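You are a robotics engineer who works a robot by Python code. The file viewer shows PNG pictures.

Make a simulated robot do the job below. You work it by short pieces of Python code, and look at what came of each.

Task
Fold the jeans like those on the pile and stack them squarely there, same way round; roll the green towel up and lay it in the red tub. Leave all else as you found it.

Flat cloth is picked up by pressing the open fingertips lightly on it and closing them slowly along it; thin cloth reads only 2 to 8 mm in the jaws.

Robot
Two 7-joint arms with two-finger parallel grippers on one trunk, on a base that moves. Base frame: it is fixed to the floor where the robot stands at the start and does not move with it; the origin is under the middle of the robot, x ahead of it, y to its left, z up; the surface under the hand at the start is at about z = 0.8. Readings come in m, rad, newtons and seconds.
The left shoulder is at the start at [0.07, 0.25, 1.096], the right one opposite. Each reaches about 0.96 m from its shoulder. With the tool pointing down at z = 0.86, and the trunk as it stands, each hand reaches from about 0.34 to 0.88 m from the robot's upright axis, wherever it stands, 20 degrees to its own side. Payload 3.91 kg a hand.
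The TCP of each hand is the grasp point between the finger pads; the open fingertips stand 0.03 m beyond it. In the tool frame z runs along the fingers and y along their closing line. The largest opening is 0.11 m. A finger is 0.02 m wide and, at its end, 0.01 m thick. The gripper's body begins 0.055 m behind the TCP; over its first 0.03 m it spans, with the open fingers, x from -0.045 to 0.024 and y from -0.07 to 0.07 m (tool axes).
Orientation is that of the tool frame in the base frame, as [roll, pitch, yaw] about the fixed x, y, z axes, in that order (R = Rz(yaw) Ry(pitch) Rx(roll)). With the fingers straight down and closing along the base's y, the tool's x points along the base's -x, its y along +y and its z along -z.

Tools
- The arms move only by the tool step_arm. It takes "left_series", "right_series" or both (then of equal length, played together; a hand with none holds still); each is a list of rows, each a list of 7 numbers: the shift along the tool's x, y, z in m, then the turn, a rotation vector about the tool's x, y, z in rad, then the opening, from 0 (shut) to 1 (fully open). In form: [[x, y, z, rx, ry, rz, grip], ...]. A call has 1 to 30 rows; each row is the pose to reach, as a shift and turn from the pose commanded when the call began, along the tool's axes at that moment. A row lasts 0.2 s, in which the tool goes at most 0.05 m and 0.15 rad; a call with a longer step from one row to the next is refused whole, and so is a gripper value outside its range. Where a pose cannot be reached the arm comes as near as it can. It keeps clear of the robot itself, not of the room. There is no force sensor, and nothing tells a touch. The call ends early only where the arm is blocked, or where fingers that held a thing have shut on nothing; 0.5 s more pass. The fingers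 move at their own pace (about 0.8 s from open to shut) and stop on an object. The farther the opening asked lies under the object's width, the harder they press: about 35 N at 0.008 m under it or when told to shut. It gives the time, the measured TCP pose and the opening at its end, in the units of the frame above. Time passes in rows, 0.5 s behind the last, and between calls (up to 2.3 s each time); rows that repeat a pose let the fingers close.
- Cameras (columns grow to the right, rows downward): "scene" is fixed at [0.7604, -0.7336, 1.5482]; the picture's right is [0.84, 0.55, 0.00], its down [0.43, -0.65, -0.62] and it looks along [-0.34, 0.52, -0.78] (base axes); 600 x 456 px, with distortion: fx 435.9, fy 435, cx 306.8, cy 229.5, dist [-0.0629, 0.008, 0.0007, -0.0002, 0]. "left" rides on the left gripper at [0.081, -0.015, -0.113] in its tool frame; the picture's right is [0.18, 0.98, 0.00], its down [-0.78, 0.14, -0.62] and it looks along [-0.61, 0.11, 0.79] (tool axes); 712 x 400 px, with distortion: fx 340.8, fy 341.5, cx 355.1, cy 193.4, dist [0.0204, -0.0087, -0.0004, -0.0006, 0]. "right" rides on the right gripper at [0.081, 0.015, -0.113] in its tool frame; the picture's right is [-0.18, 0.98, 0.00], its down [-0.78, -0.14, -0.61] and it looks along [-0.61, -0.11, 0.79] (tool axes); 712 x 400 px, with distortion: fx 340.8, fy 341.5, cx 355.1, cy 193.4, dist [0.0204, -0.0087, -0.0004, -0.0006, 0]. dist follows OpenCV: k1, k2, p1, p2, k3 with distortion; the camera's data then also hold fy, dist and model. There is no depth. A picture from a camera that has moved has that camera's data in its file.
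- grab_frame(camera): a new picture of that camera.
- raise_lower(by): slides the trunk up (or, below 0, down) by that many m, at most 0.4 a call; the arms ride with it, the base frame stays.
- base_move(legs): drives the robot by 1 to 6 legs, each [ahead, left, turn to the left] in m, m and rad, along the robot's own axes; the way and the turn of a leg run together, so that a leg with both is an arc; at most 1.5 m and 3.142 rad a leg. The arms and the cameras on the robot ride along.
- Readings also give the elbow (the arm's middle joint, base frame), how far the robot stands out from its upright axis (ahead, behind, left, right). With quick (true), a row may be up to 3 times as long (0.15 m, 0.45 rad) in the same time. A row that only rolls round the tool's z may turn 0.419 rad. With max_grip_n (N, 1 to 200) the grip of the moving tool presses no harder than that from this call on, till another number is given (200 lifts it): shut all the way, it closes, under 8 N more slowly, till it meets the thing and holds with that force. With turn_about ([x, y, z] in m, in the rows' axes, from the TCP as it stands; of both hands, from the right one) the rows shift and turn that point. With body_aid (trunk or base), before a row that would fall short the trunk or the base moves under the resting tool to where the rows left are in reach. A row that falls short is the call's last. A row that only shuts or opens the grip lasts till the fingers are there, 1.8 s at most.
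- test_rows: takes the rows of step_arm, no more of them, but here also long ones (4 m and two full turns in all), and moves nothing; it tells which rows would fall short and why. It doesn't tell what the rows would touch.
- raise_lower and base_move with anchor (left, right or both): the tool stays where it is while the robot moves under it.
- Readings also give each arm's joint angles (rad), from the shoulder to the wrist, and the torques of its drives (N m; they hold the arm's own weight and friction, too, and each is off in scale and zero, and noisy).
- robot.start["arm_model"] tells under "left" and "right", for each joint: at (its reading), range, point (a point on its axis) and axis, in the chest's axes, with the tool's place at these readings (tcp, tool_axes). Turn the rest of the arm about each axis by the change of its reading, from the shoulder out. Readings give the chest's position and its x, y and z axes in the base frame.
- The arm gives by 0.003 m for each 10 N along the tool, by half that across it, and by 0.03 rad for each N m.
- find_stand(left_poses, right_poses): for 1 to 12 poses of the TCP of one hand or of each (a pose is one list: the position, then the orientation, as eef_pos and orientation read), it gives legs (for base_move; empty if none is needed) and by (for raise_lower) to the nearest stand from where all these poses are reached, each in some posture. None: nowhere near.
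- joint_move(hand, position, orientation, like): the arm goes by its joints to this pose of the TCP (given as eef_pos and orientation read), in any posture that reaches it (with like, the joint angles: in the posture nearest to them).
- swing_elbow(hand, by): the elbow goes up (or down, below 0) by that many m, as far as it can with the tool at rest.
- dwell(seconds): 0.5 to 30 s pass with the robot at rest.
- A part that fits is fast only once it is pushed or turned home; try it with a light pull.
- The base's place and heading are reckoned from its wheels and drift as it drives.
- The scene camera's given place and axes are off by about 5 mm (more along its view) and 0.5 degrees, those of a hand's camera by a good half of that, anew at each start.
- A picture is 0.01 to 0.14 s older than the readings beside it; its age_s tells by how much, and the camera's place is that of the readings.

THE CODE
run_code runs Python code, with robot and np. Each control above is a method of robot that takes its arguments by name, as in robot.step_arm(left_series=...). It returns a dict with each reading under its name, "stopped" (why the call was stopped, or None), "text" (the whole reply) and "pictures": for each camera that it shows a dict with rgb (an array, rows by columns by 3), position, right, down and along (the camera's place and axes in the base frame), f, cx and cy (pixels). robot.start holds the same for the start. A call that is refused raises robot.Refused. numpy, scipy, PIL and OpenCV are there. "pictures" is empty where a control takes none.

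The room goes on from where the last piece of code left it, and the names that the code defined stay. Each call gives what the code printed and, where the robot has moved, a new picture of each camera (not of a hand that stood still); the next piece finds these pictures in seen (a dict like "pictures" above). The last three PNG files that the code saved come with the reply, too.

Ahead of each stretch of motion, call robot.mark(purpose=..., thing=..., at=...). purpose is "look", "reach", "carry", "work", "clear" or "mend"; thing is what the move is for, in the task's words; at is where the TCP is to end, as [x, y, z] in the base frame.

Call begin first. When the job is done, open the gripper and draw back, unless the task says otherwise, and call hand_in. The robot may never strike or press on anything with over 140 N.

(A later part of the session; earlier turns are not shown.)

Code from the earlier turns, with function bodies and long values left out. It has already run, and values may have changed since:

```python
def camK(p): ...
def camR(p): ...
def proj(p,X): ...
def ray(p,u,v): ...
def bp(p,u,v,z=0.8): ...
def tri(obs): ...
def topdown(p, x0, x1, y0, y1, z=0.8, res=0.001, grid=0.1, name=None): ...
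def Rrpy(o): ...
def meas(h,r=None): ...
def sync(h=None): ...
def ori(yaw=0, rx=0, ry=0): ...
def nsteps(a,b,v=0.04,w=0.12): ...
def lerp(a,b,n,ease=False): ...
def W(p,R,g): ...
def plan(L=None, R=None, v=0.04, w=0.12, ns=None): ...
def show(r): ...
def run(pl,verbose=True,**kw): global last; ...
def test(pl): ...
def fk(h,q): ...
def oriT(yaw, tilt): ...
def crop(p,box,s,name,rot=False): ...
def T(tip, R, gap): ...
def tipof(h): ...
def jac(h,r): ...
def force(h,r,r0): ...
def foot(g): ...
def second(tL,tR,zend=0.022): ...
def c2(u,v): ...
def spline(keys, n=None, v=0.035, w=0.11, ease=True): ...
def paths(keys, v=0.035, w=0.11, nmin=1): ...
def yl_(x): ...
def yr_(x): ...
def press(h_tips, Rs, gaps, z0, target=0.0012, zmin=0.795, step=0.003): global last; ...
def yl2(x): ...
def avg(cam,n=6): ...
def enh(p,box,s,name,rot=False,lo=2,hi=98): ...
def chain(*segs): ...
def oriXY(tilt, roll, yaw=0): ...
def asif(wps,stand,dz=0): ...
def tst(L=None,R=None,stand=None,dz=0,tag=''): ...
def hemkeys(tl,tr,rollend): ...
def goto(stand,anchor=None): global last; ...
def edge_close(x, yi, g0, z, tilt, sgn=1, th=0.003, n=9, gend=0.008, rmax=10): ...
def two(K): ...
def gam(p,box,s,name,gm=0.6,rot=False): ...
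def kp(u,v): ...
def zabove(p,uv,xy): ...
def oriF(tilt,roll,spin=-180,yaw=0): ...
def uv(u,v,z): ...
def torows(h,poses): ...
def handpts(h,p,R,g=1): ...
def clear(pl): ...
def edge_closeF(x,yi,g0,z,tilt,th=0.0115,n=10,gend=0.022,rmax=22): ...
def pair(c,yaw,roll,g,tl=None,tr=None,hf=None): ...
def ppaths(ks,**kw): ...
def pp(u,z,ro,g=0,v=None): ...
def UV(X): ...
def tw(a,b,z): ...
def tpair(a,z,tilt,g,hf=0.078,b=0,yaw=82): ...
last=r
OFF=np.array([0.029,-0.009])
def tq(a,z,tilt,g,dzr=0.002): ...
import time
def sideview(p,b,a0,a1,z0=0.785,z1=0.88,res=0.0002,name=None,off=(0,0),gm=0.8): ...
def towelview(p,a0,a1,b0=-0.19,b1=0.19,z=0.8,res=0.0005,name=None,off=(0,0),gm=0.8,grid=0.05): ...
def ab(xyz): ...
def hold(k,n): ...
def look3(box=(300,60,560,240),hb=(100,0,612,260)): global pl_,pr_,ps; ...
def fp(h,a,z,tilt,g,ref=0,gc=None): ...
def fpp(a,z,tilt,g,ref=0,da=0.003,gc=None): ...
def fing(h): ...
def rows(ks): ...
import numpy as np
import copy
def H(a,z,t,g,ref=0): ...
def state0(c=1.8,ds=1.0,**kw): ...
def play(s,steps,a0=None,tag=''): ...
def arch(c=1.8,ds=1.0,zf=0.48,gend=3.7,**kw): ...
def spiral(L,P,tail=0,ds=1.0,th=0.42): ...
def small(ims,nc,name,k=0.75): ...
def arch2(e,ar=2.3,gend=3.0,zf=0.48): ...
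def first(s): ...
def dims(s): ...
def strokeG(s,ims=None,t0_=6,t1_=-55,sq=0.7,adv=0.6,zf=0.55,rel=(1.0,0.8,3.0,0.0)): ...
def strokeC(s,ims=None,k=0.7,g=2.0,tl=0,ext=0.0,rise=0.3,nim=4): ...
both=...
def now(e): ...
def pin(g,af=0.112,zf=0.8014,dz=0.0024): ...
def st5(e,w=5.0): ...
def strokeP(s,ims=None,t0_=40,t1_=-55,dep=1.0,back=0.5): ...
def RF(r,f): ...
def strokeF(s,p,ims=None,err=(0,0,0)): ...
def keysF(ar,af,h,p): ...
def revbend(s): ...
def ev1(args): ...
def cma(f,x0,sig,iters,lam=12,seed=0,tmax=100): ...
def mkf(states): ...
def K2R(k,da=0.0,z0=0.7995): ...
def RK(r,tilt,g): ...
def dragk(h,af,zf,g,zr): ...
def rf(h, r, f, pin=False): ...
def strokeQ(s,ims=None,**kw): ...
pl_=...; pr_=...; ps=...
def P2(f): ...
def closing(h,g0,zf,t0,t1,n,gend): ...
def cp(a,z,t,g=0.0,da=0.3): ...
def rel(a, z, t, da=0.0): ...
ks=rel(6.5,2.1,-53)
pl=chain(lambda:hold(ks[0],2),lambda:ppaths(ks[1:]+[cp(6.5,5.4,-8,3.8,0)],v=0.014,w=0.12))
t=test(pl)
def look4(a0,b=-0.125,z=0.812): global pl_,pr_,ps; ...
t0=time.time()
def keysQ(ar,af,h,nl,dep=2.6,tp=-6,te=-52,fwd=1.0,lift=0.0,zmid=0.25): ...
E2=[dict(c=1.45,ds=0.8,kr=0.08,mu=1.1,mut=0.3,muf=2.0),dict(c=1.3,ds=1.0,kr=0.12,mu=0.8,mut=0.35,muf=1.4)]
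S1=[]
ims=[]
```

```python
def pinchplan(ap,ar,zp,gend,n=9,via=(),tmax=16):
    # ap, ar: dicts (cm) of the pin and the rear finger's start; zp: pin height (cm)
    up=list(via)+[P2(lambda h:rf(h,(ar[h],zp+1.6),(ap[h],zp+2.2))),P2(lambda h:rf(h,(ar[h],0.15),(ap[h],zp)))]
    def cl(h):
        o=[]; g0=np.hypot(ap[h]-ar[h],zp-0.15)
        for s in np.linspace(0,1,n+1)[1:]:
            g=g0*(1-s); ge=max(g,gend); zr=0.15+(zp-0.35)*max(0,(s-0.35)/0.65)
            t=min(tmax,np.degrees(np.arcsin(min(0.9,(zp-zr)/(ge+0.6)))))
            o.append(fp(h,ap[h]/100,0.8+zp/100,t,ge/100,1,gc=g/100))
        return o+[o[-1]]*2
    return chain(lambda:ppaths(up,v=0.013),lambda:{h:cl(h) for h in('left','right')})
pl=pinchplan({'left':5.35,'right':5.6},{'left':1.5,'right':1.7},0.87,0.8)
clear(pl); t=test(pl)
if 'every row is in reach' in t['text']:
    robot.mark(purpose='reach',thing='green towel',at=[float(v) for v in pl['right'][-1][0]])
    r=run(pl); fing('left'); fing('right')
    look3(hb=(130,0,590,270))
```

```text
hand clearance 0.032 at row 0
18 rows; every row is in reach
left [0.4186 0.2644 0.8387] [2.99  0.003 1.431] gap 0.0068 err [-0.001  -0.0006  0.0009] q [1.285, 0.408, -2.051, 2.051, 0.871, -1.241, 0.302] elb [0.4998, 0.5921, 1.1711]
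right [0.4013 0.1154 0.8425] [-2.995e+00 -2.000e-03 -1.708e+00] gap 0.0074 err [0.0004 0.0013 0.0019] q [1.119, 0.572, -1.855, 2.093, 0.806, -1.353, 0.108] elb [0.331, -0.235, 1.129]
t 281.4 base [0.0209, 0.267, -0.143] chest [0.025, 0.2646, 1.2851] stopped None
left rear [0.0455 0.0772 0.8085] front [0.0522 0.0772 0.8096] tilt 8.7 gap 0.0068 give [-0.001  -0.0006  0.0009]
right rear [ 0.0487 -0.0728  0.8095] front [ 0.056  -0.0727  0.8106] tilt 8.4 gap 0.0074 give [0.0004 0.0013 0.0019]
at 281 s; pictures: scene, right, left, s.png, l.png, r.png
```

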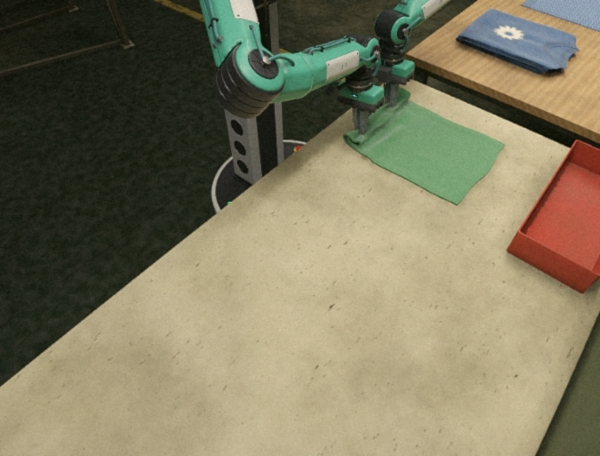

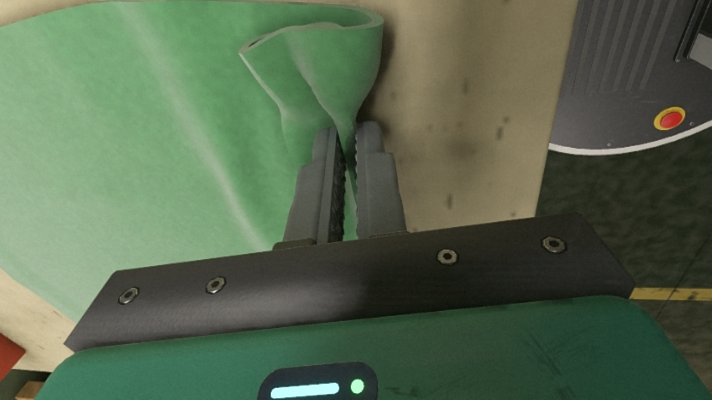

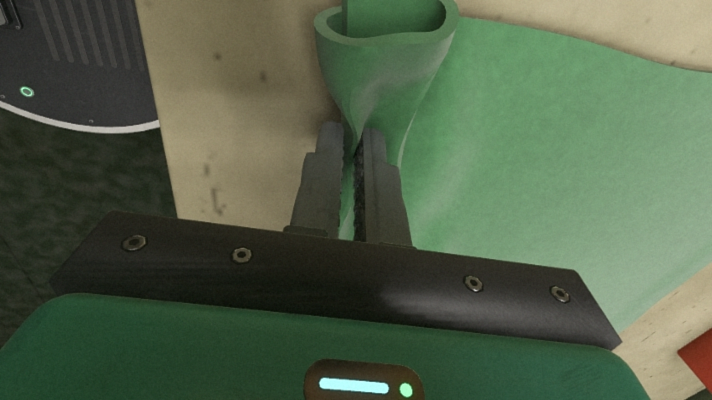

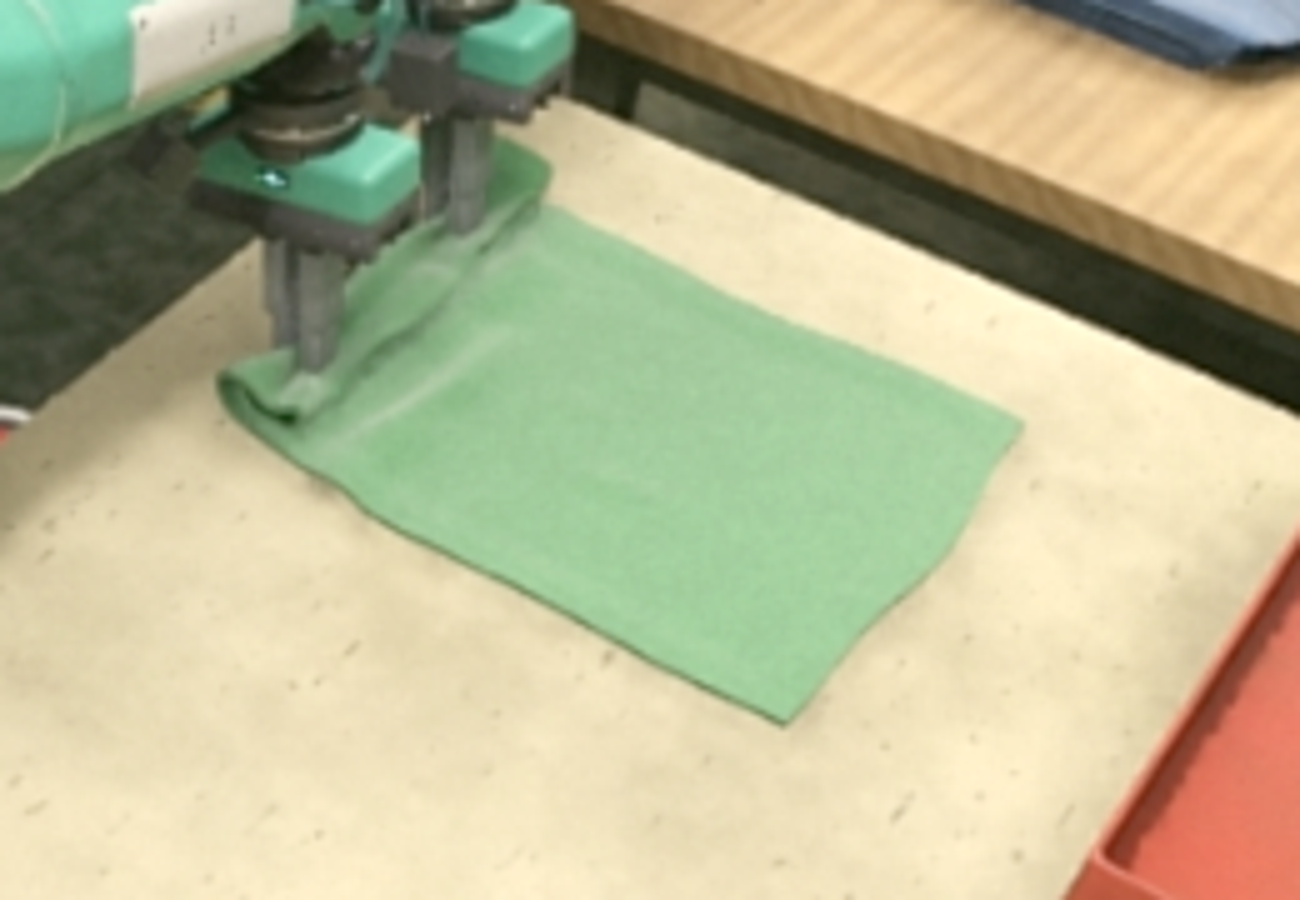

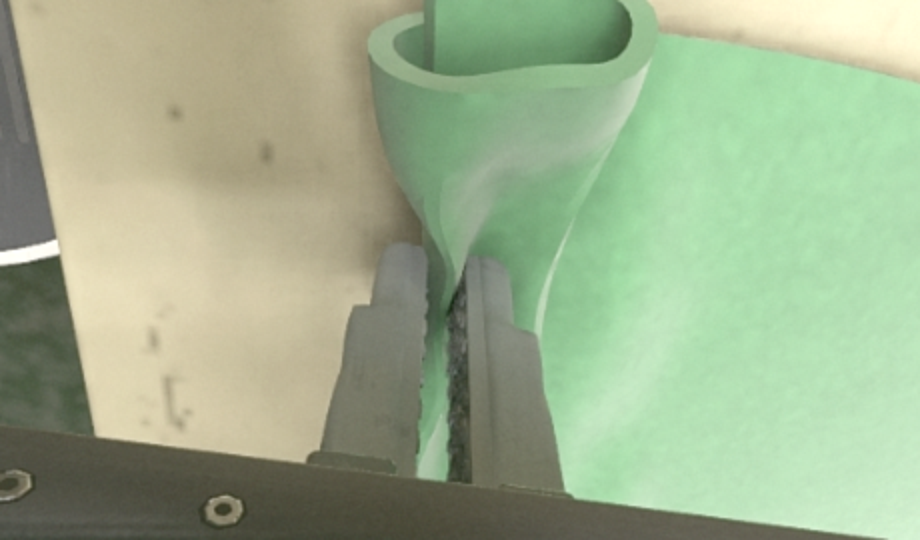

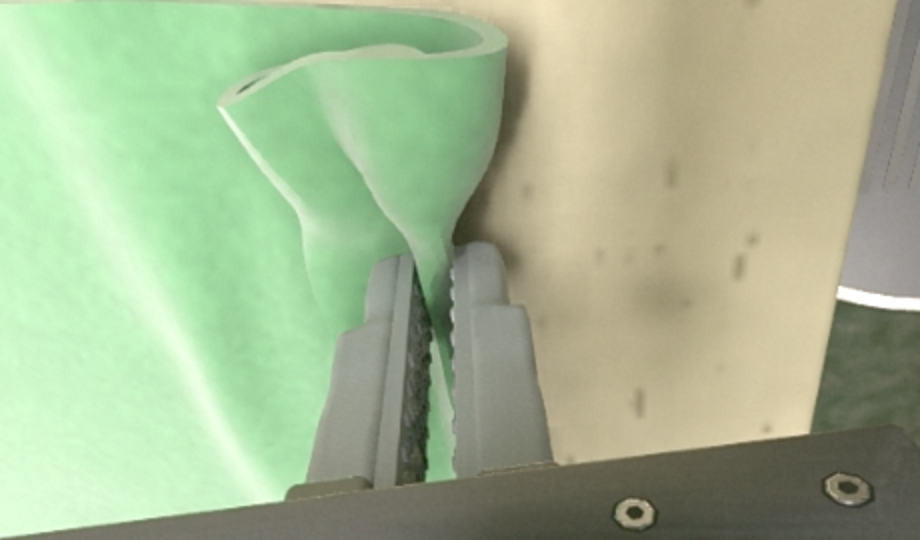

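```python
ks=[cp(5.8,2.3,-4,da=0.3),cp(7.0,3.5,-20,da=0.3),cp(8.6,3.8,-36,da=0.4),cp(9.9,3.0,-48,da=0.4),cp(10.7,2.1,-54,da=0.4)]
pl=ppaths(ks,v=0.011,w=0.1)
t=test(pl)
if 'every row is in reach' in t['text']:
    robot.mark(purpose='work',thing='green towel',at=[float(v) for v in pl['right'][-1][0]])
    r=run(pl); fing('left'); fing('right')
    look3(hb=(130,0,590,270))
```

```text
13 rows; every row is in reach
left [0.5028 0.2527 0.8383] [-2.197e+00  2.000e-03  1.435e+00] gap 0.0049 err [-0.     -0.0006 -0.0003] q [1.159, 0.227, -1.812, 1.103, 2.084, -1.702, -0.717] elb [0.4919, 0.5211, 1.123]
right [0.4856 0.1034 0.8429] [ 2.199  0.003 -1.717] gap 0.0061 err [-0.      0.0012  0.0015] q [1.091, 0.311, -1.66, 1.145, 1.953, -1.794, -0.714] elb [0.3781, -0.1439, 1.105]
t 284.5 base [0.0209, 0.267, -0.143] chest [0.027, 0.2646, 1.2849] stopped None
left rear [0.1036 0.0773 0.8227] front [0.1065 0.0773 0.8187] tilt -54.1 gap 0.0049 give [-0.     -0.0006 -0.0003]
right rear [ 0.107  -0.0726  0.8249] front [ 0.1106 -0.0726  0.82  ] tilt -54.0 gap 0.0061 give [-0.      0.0012  0.0015]
at 284 s; pictures: scene, right, left, s.png, l.png, r.png
```

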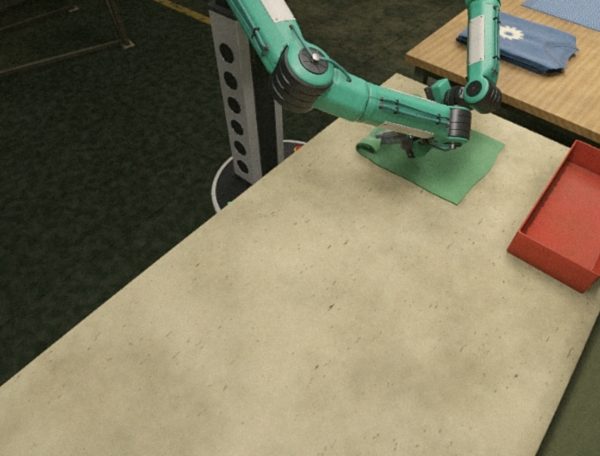

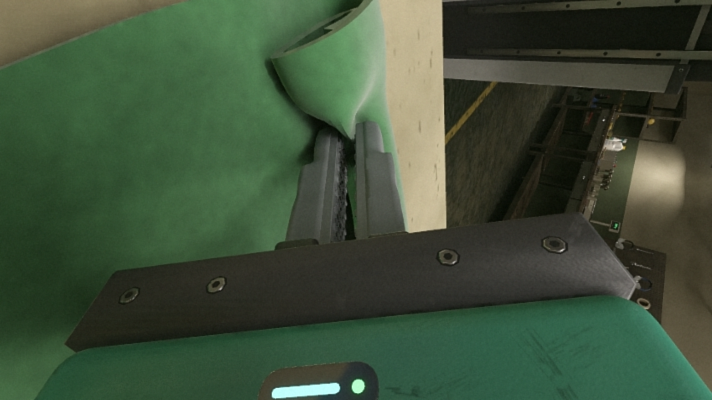

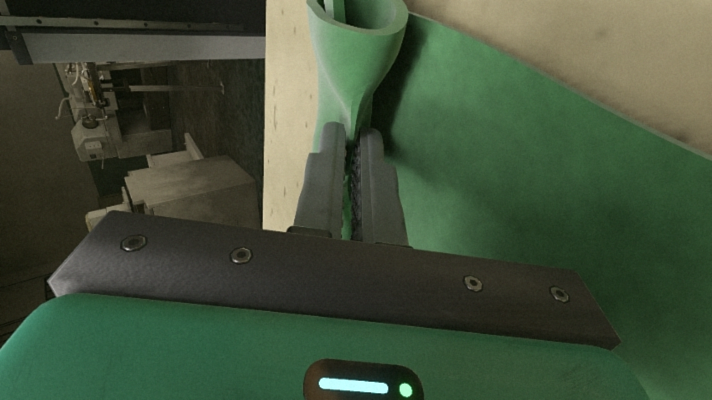

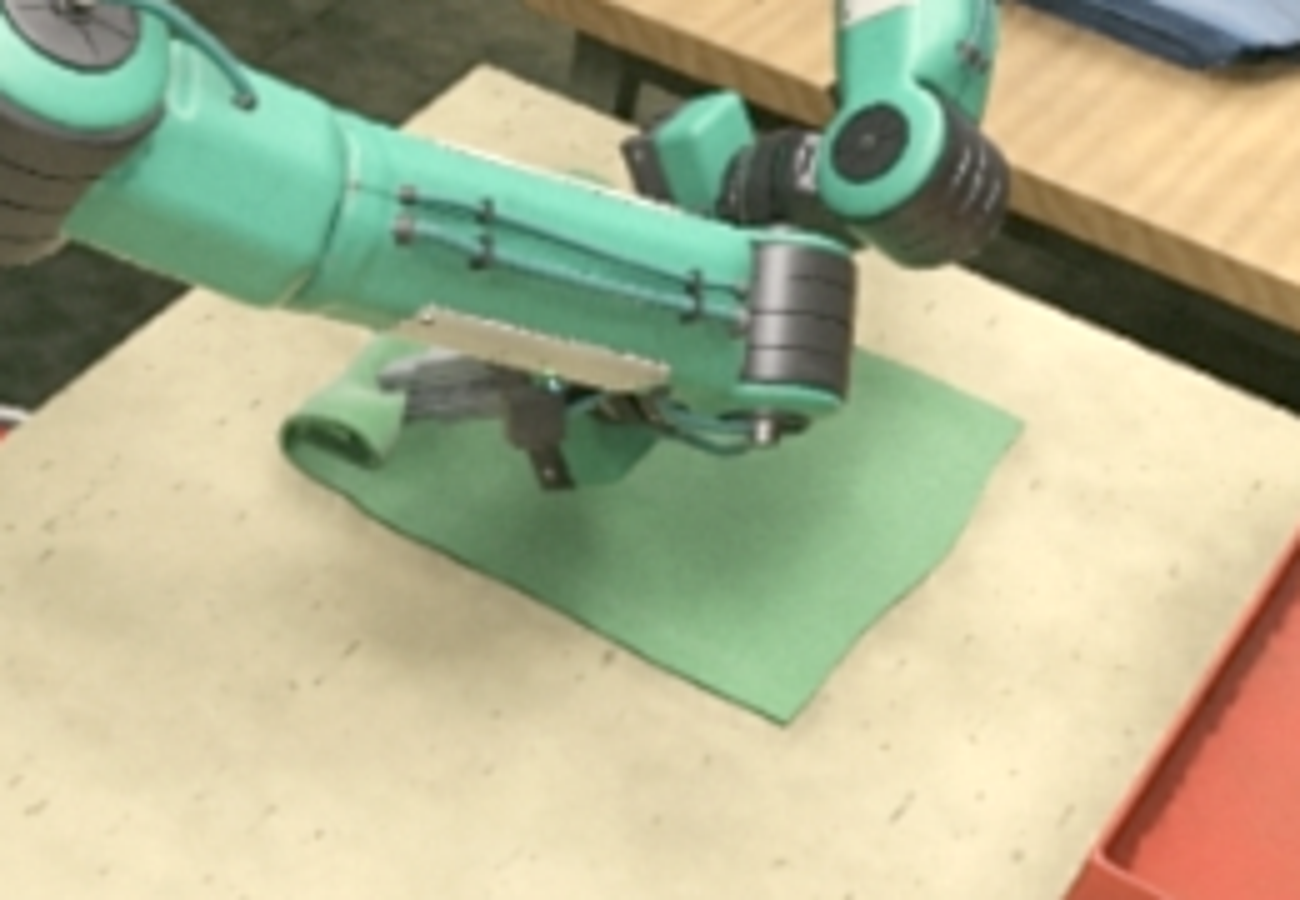

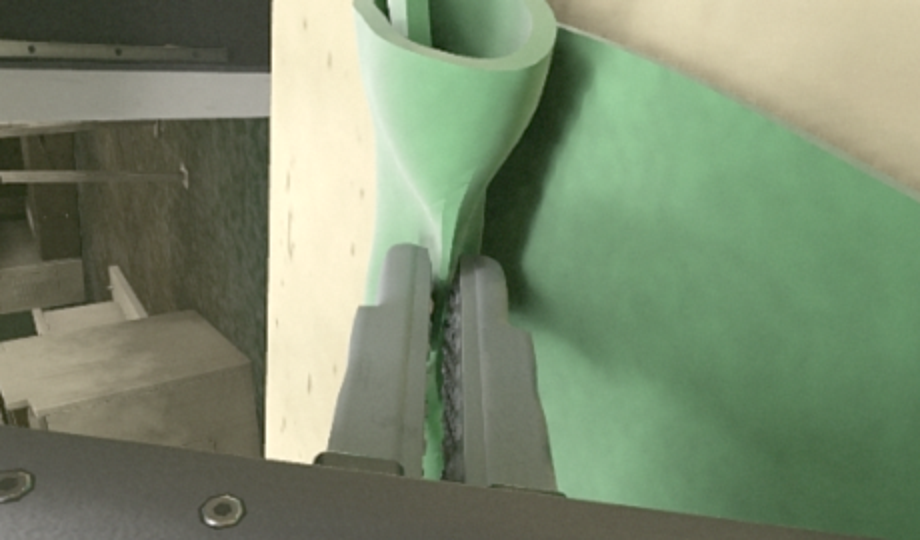

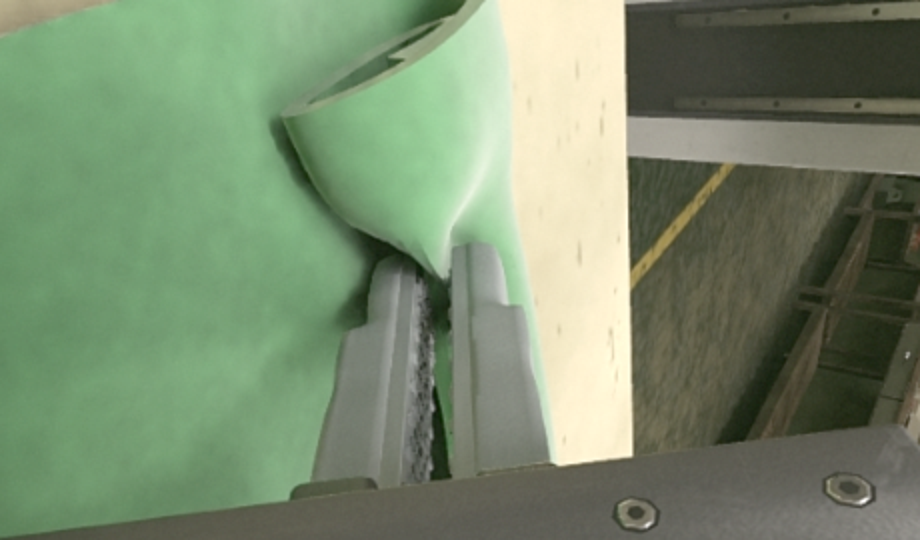

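```python
k0=cp(11.1,2.05,-54,da=-0.3)
ks=rel(11.1,2.05,-54,da=-0.3)
pl=chain(lambda:ppaths([k0],v=0.005),lambda:hold(ks[0],2),lambda:ppaths(ks[1:]+[cp(10.5,5.6,-8,4.2,0)],v=0.014,w=0.12))
t=test(pl)
if 'every row is in reach' in t['text']:
    robot.mark(purpose='work',thing='green towel',at=[float(v) for v in pl['right'][-1][0]])
    r=run(pl); fing('left'); fing('right'); look4(0.0,z=0.814)
```

```text
13 rows; every row is in reach
left [0.4828 0.2559 0.8853] [-3.005e+00  3.000e-03  1.429e+00] gap 0.0418 err [-0.0001 -0.0002 -0.0004] q [1.41, 0.422, -1.951, 1.841, 1.435, -1.197, -0.119] elb [0.5099, 0.5952, 1.2191]
right [0.4629 0.1066 0.8888] [ 3.004  0.006 -1.711] gap 0.0432 err [0.0011 0.001  0.0003] q [1.251, 0.553, -1.747, 1.883, 1.332, -1.358, -0.209] elb [0.3541, -0.232, 1.1719]
t 287.6 base [0.0209, 0.267, -0.143] chest [0.0267, 0.2646, 1.2856] stopped None
left rear [0.0843 0.0778 0.8584] front [0.1257 0.0776 0.8527] tilt -7.8 gap 0.0418 give [-0.0001 -0.0002 -0.0004]
right rear [ 0.0847 -0.0727  0.8592] front [ 0.1274 -0.0727  0.8533] tilt -7.9 gap 0.0432 give [0.0011 0.001  0.0003]
at 288 s; pictures: scene, right, left, s.png, a.png, b.png
```

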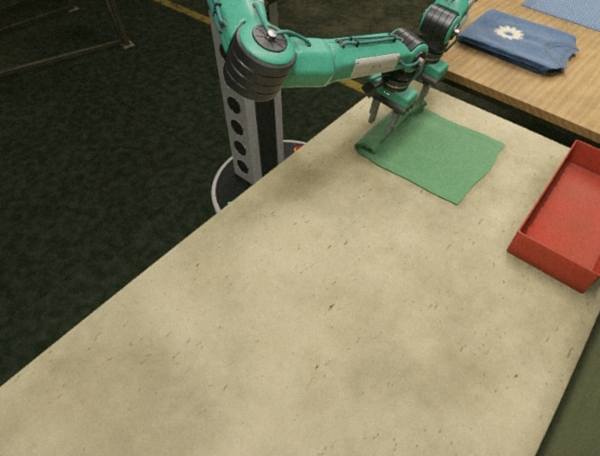

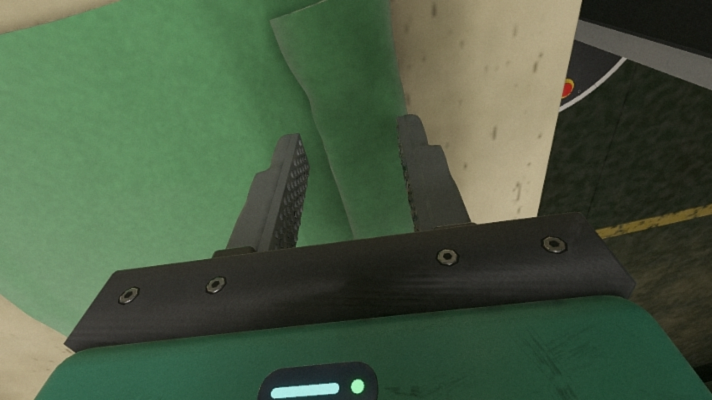

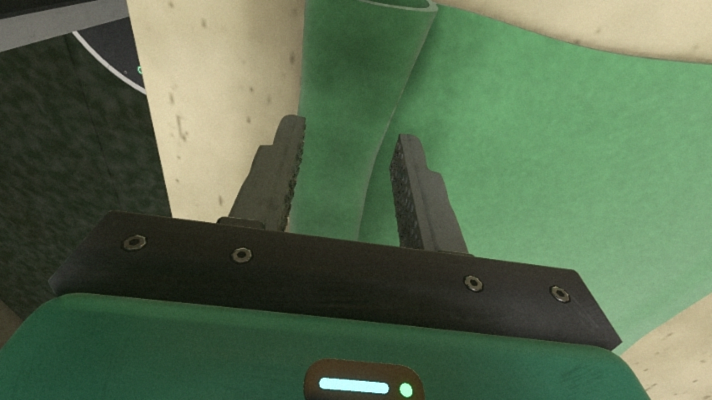

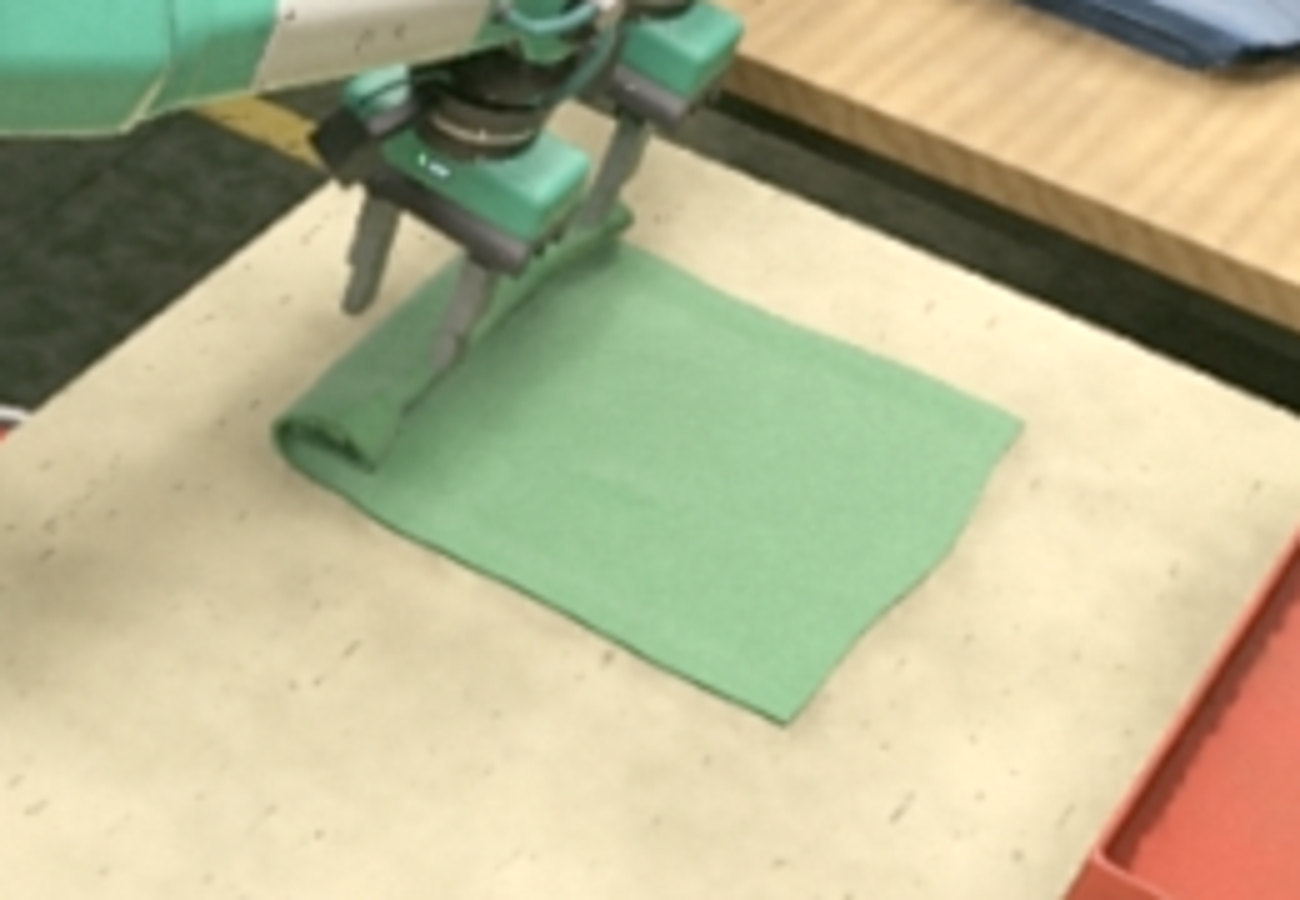

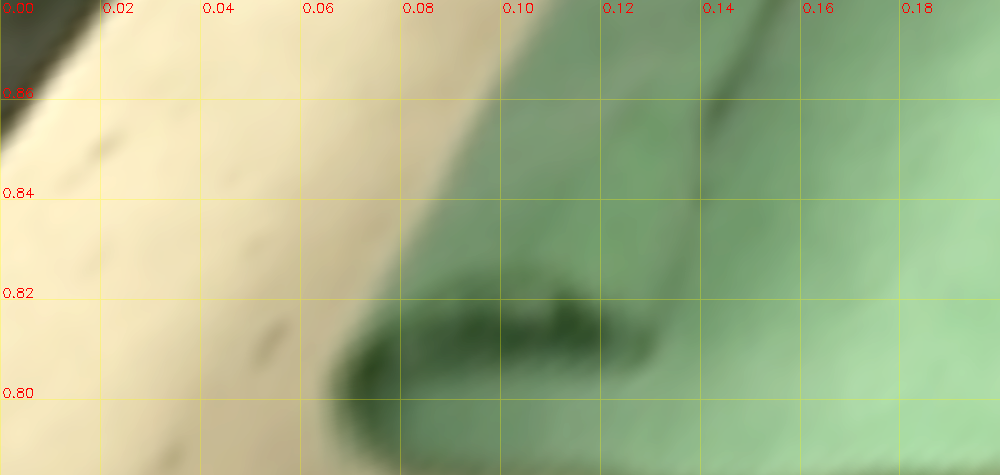

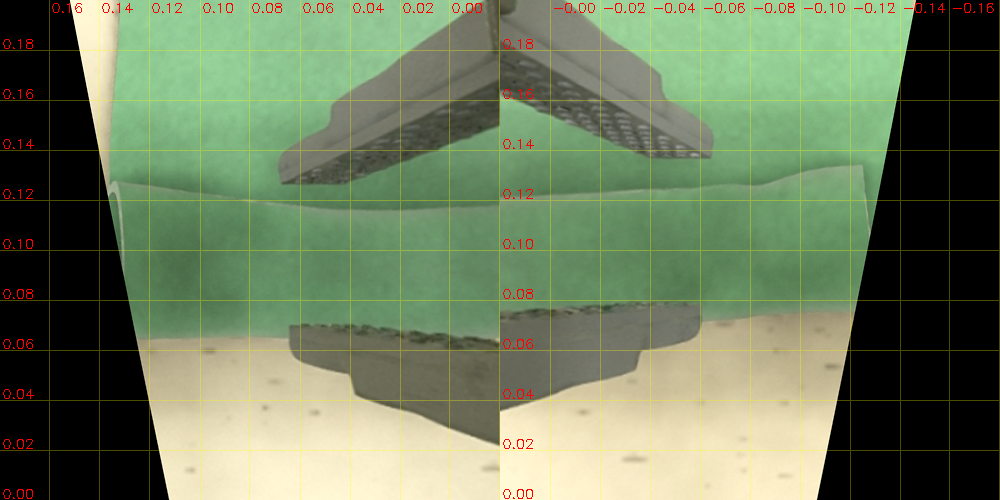

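```python
print({k:v for k,v in last.items() if k not in('text','pictures') and 'joint' not in k})
for stand in (None,(0.14,0.18,-8),(0.17,0.15,-5)):
    print('--',stand)
    for a,z,tl in [(16.5,2.2,-54),(22,2.5,-54),(22,2.5,-42),(28,2.7,-42),(35,3,-42),(35,3,-30),(39,3,-25),(60,2,0),(60,10,0),(60,2,20)]:
        l,r_=cp(a,z,tl)
        A={h+'_series':torows(h,asif([w],stand,0) if stand else [w]) for h,w in(('left',l),('right',r_))}
        tx=robot.test_rows(**A)['text']; print(a,z,tl,tx[:260].replace('\n',' '))
```

```text
{'stopped': None, 'time': 287.6, 'left_eef_pos': [0.4828, 0.2559, 0.8853], 'left_orientation': [-3.005, 0.003, 1.429], 'left_finger_gap': 0.0418, 'left_elbow': [0.5099, 0.5952, 1.2191], 'right_eef_pos': [0.4629, 0.1066, 0.8888], 'right_orientation': [3.004, 0.006, -1.711], 'right_finger_gap': 0.0432, 'right_elbow': [0.3541, -0.232, 1.1719], 'trunk travel left (down, up)': [-0.721, 0.219], 'robot x, y, heading': [0.0209, 0.267, -0.143], 'stands out': [0.54, 0.29, 0.47, 0.52], 'chest position': [0.0267, 0.2646, 1.2856], 'chest axes': [[0.9895, -0.1447, -0.0043], [0.1447, 0.9895, 0.0002], [0.0043, -0.0009, 1.0]]}
-- None
16.5 2.2 -54 every row is in reach
22 2.5 -54 left hand would fall short: row 1 (row 1: the arm is stretched; short by 0.005 m and 0.017 rad; the last pose is in reach with the trunk moved by -0.05 m; with body_aid the robot looks for a place from which the rows are in reach)
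22 2.5 -42 every row is in reach
28 2.7 -42 left hand would fall short: row 1 (row 1: the arm is stretched; short by 0.011 m and 0.035 rad; the last pose is in reach with the trunk moved by -0.05 m; with body_aid the robot looks for a place from which the rows are in reach) right hand would fall short: 
35 3 -42 left hand would fall short: row 1 (row 1: the arm is stretched; short by 0.058 m and 0.14 rad; no clear posture reaches the last pose from here; it does with the base 0.1 m ahead and 0.0 to the left and the trunk moved by -0.15; with body_aid the robot looks f
35 3 -30 left hand would fall short: row 1 (row 1: the arm is stretched; short by 0.028 m and 0.035 rad; the last pose is in reach with the trunk moved by -0.15 m; with body_aid the robot looks for a place from which the rows are in reach) right hand would fall short: 
39 3 -25 left hand would fall short: row 1 (row 1: the arm is stretched; short by 0.047 m and 0.052 rad; no clear posture reaches the last pose from here; it does with the base 0.1 m ahead and 0.0 to the left and the trunk moved by -0.15; with body_aid the robot looks 
60 2 0 left hand would fall short: row 1 (row 1: the arm is stretched; short by 0.177 m and 0.035 rad; no clear posture reaches the last pose from here; it does with the base 0.2 m ahead and 0.0 to the left and the trunk moved by -0.15; with body_aid the robot looks 
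60 10 0 left hand would fall short: row 1 (row 1: the arm is stretched; short by 0.161 m and 0.035 rad; no clear posture reaches the last pose from here; it does with the base 0.2 m ahead and 0.0 to the left and the trunk moved by -0.15; with body_aid the robot looks 
60 2 20 left hand would fall short: row 1 (row 1: the arm is stretched; short by 0.117 m and 0.122 rad; no clear posture reaches the last pose from here; it does with the base 0.2 m ahead and 0.0 to the left; with body_aid the robot looks for a place from which the ro
-- (0.14, 0.18, -8)
16.5 2.2 -54 every row is in reach
22 2.5 -54 every row is in reach
22 2.5 -42 every row is in reach
28 2.7 -42 every row is in reach
35 3 -42 every row is in reach
35 3 -30 every row is in reach
39 3 -25 every row is in reach
60 2 0 left hand would fall short: row 1 (row 1: the arm is stretched; short by 0.029 m and 0.017 rad; the last pose is in reach with the trunk moved by -0.1 m; with body_aid the robot looks for a place from which the rows are in reach) right hand would fall short: r
60 10 0 left hand would fall short: row 1 (row 1: the arm is stretched; short by 0.004 m and 0.0 rad; the last pose is in reach with the trunk moved by -0.05 m; with body_aid the robot looks for a place from which the rows are in reach) right hand would fall short: ro
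60 2 20 every row is in reach
-- (0.17, 0.15, -5)
16.5 2.2 -54 every row is in reach
22 2.5 -54 every row is in reach
22 2.5 -42 every row is in reach
28 2.7 -42 every row is in reach
35 3 -42 every row is in reach
35 3 -30 every row is in reach
39 3 -25 every row is in reach
60 2 0 right hand would fall short: row 1 (row 1: joint 4 at its end (1 is at the shoulder); short by 0.014 m and 0.0 rad; the last pose is in reach with the trunk moved by -0.05 m; with body_aid the robot looks for a place from which the rows are in reach)
60 10 0 every row is in reach
60 2 20 every row is in reach
at 288 s; pictures: scene
```

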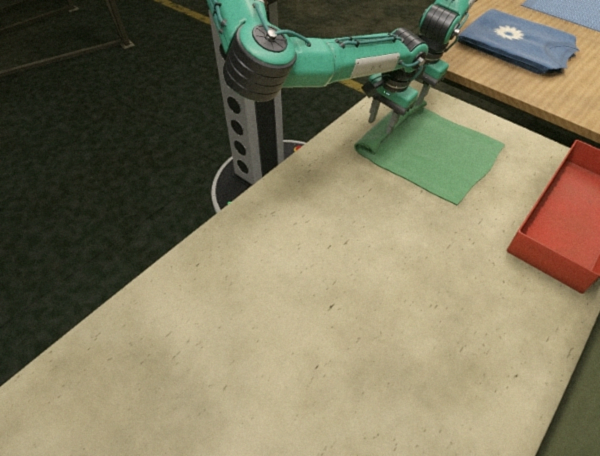

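```python
def carry(a0,a1,ztop,zend,te=-54,da0=0.2,da1=0.3):
    d=a1-a0
    return [cp(a0+0.10*d,ztop-1.4,-4,da=da0),cp(a0+0.32*d,ztop-0.25,te*0.37,da=da0),cp(a0+0.6*d,ztop,te*0.67,da=da1),cp(a0+0.85*d,(ztop+zend)/2+0.1,te*0.9,da=da1),cp(a1,zend,te,da=da1)]
def stroke(ap,ar,zp,gend,a1,ztop,zend,te=-54,da1=0.3,via=()):
    pl=pinchplan(ap,ar,zp,gend,via=via); a0=(ap['left']+ap['right'])/2-gend/2
    ks=carry(a0,a1,ztop,zend,te,ap['right']-ap['left'],da1)
    t=test(chain(lambda:pinchplan(ap,ar,zp,gend,via=via),lambda:ppaths(ks,v=0.012,w=0.1)))
    if 'every row is in reach' not in t['text']: return
    robot.mark(purpose='reach',thing='green towel',at=[float(v) for v in pl['right'][-1][0]])
    r=run(pl,verbose=False); fing('left'); fing('right')
    if r['stopped'] or min(r['left_finger_gap'],r['right_finger_gap'])<0.003: print('no hold'); return
    pl=ppaths(ks,v=0.012,w=0.1)
    robot.mark(purpose='work',thing='green towel',at=[float(v) for v in pl['right'][-1][0]])
    r=run(pl); fing('left'); fing('right')
stroke({'left':10.2,'right':10.3},{'left':6.0,'right':6.1},1.15,1.0,16.4,4.3,2.3)
look3(hb=(130,0,590,270))
```

```text
30 rows; every row is in reach
left rear [0.0928 0.0759 0.8133] front [0.1015 0.0759 0.8144] tilt 7.6 gap 0.0088 give [-0.0004 -0.0019  0.003 ]
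right rear [ 0.0946 -0.0725  0.8142] front [ 0.104  -0.0725  0.8155] tilt 7.8 gap 0.0095 give [0.0011 0.0011 0.004 ]
left [0.5595 0.2437 0.8408] [-2.199  0.005  1.435] gap 0.0076 err [-0.0003 -0.0016  0.0002] q [1.18, 0.106, -1.831, 0.808, 2.105, -1.803, -0.876] elb [0.4942, 0.4728, 1.1291]
right [0.5429 0.0959 0.8442] [ 2.201  0.003 -1.712] gap 0.0088 err [0.0013 0.0015 0.0008] q [1.138, 0.183, -1.702, 0.852, 1.972, -1.868, -0.88] elb [0.402, -0.0972, 1.1179]
t 294.2 base [0.0208, 0.267, -0.143] chest [0.0269, 0.2644, 1.2859] stopped None
left rear [0.1602 0.0762 0.8262] front [0.1647 0.0762 0.8201] tilt -54.0 gap 0.0076 give [-0.0003 -0.0016  0.0002]
right rear [ 0.164  -0.0722  0.8273] front [ 0.1692 -0.0722  0.8202] tilt -53.9 gap 0.0088 give [0.0013 0.0015 0.0008]
at 294 s; pictures: scene, right, left, s.png, l.png, r.png
```

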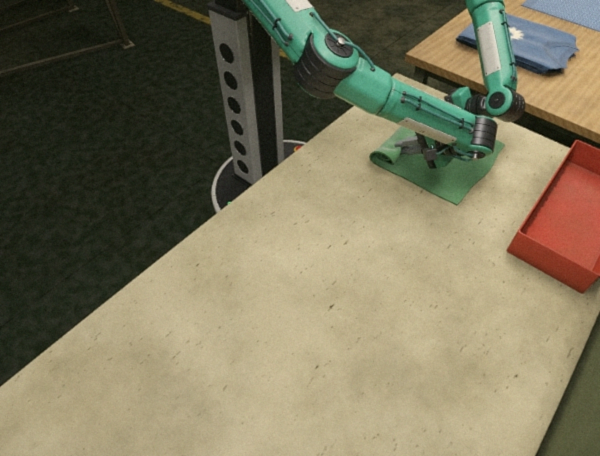

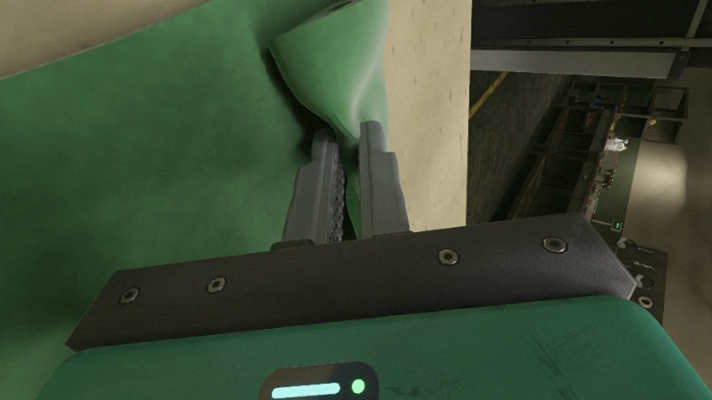

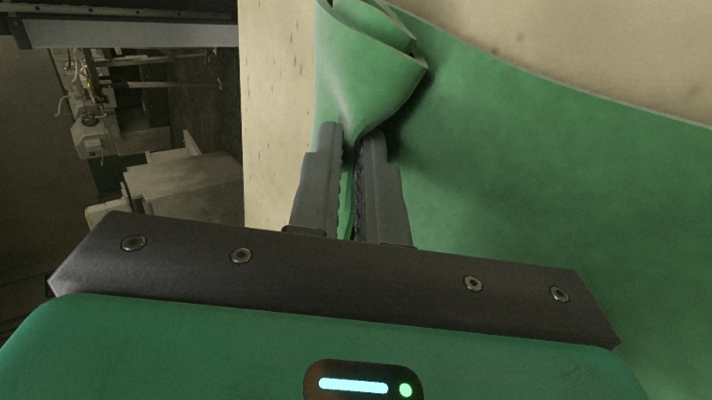

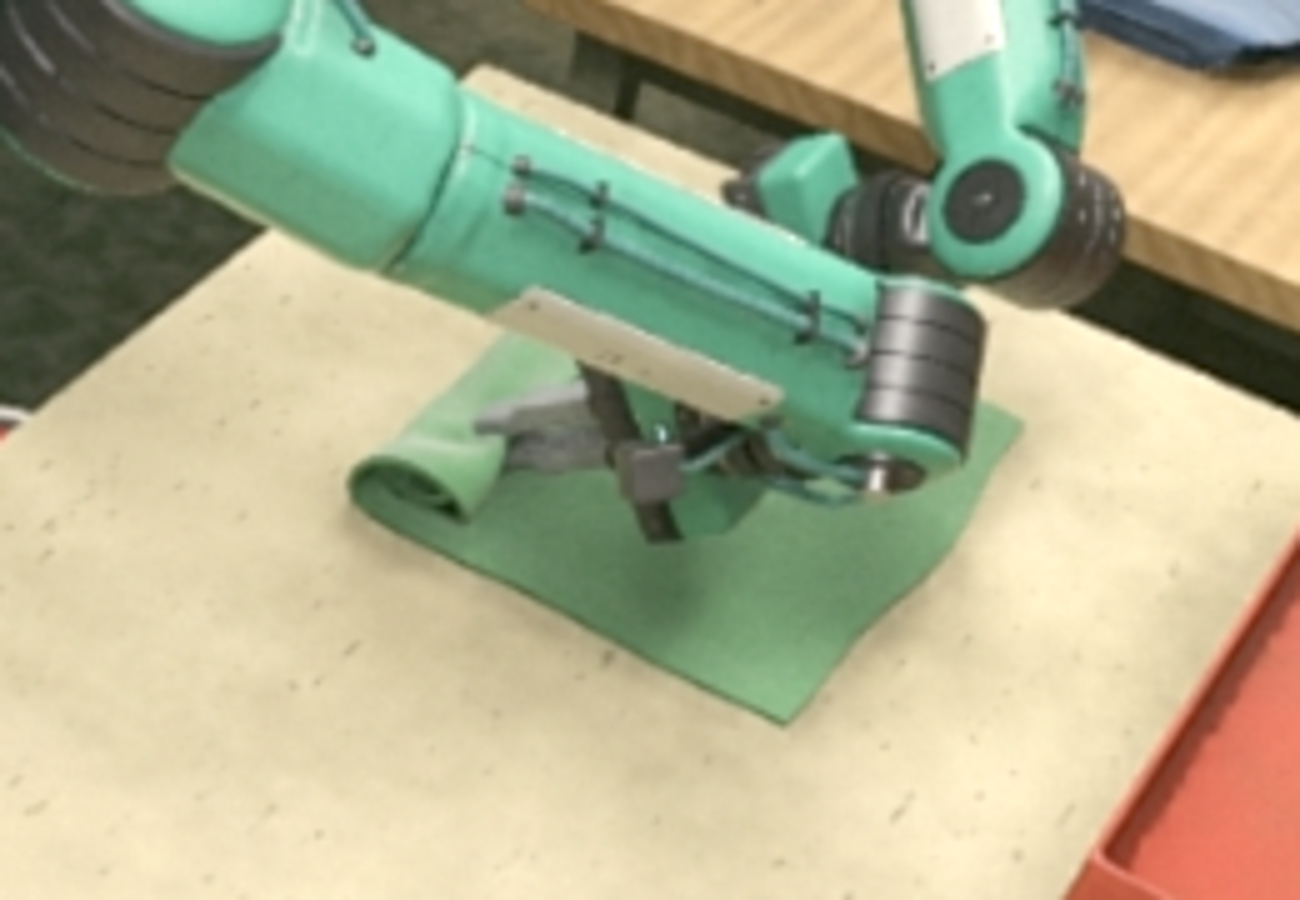

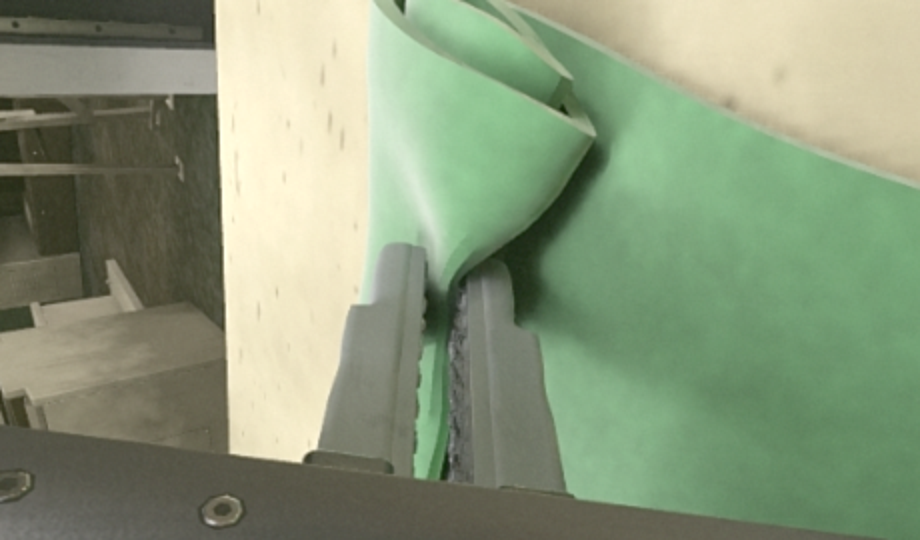

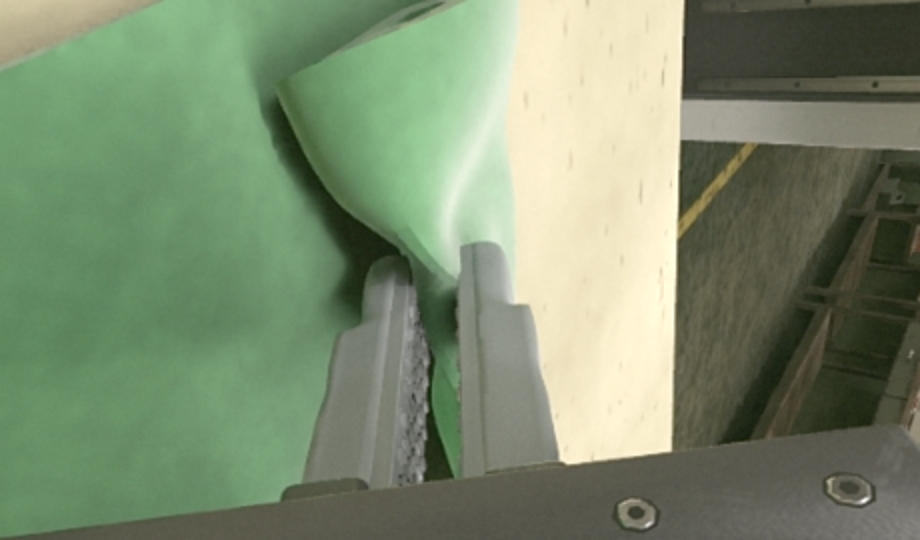

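```python
def rel(a,z,t,g0=0.8,da=0.0):
    th=np.radians(t); g=g0+1.3; c=np.array([a,z])-(g-g0)/2*np.array([np.cos(th),np.sin(th)])
    return [cp(c[0]+0.2,c[1],t,g,da),cp(c[0]+2.4,c[1]+0.4,t+4,g+0.7,da),cp(c[0]+3.0,c[1]+2.4,t+24,g+1.5,da)]
ks=rel(16.4,2.3,-54,0.8,0.3)
pl=chain(lambda:hold(ks[0],2),lambda:ppaths(ks[1:]+[cp(15.5,6.2,-8,4.6,0)],v=0.014,w=0.12))
t=test(pl)
if 'every row is in reach' in t['text']:
    robot.mark(purpose='work',thing='green towel',at=[float(v) for v in pl['right'][-1][0]])
    r=run(pl); fing('left'); fing('right'); look4(0.06,z=0.815)
    tx=robot.find_stand(left_poses=[[*map(float,w[0]),*map(float,w[1].as_euler('xyz'))] for w in (cp(35,3,-42)[0],cp(60,2,10)[0],cp(15,1,8)[0])],right_poses=[[*map(float,w[0]),*map(float,w[1].as_euler('xyz'))] for w in (cp(35,3,-42)[1],cp(60,2,10)[1],cp(15,1,8)[1])]); print(tx['text'])
```

```text
11 rows; every row is in reach
left [0.5319 0.2487 0.8918] [-3.     0.004  1.433] gap 0.0457 err [-0.0005 -0.0004  0.0001] q [1.464, 0.386, -1.977, 1.7, 1.55, -1.169, -0.251] elb [0.5161, 0.5809, 1.238]
right [0.512  0.0995 0.8951] [ 3.003e+00  2.000e-03 -1.714e+00] gap 0.0457 err [0.0007 0.0009 0.0006] q [1.325, 0.51, -1.782, 1.742, 1.426, -1.325, -0.314] elb [0.3719, -0.2181, 1.1951]
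t 296.8 base [0.0208, 0.267, -0.143] chest [0.0261, 0.2643, 1.286] stopped None
left rear [0.1319 0.0773 0.8653] front [0.1771 0.0774 0.8589] tilt -8.1 gap 0.0457 give [-0.0005 -0.0004  0.0001]
right rear [ 0.133  -0.0729  0.8657] front [ 0.1783 -0.073   0.8594] tilt -7.9 gap 0.0457 give [0.0007 0.0009 0.0006]
legs: [[0.3, -0.15, 0.0], [0.0, 0.0, 0.262]]
by: 0.0
at 297 s; pictures: scene, right, left, s.png, a.png, b.png
```

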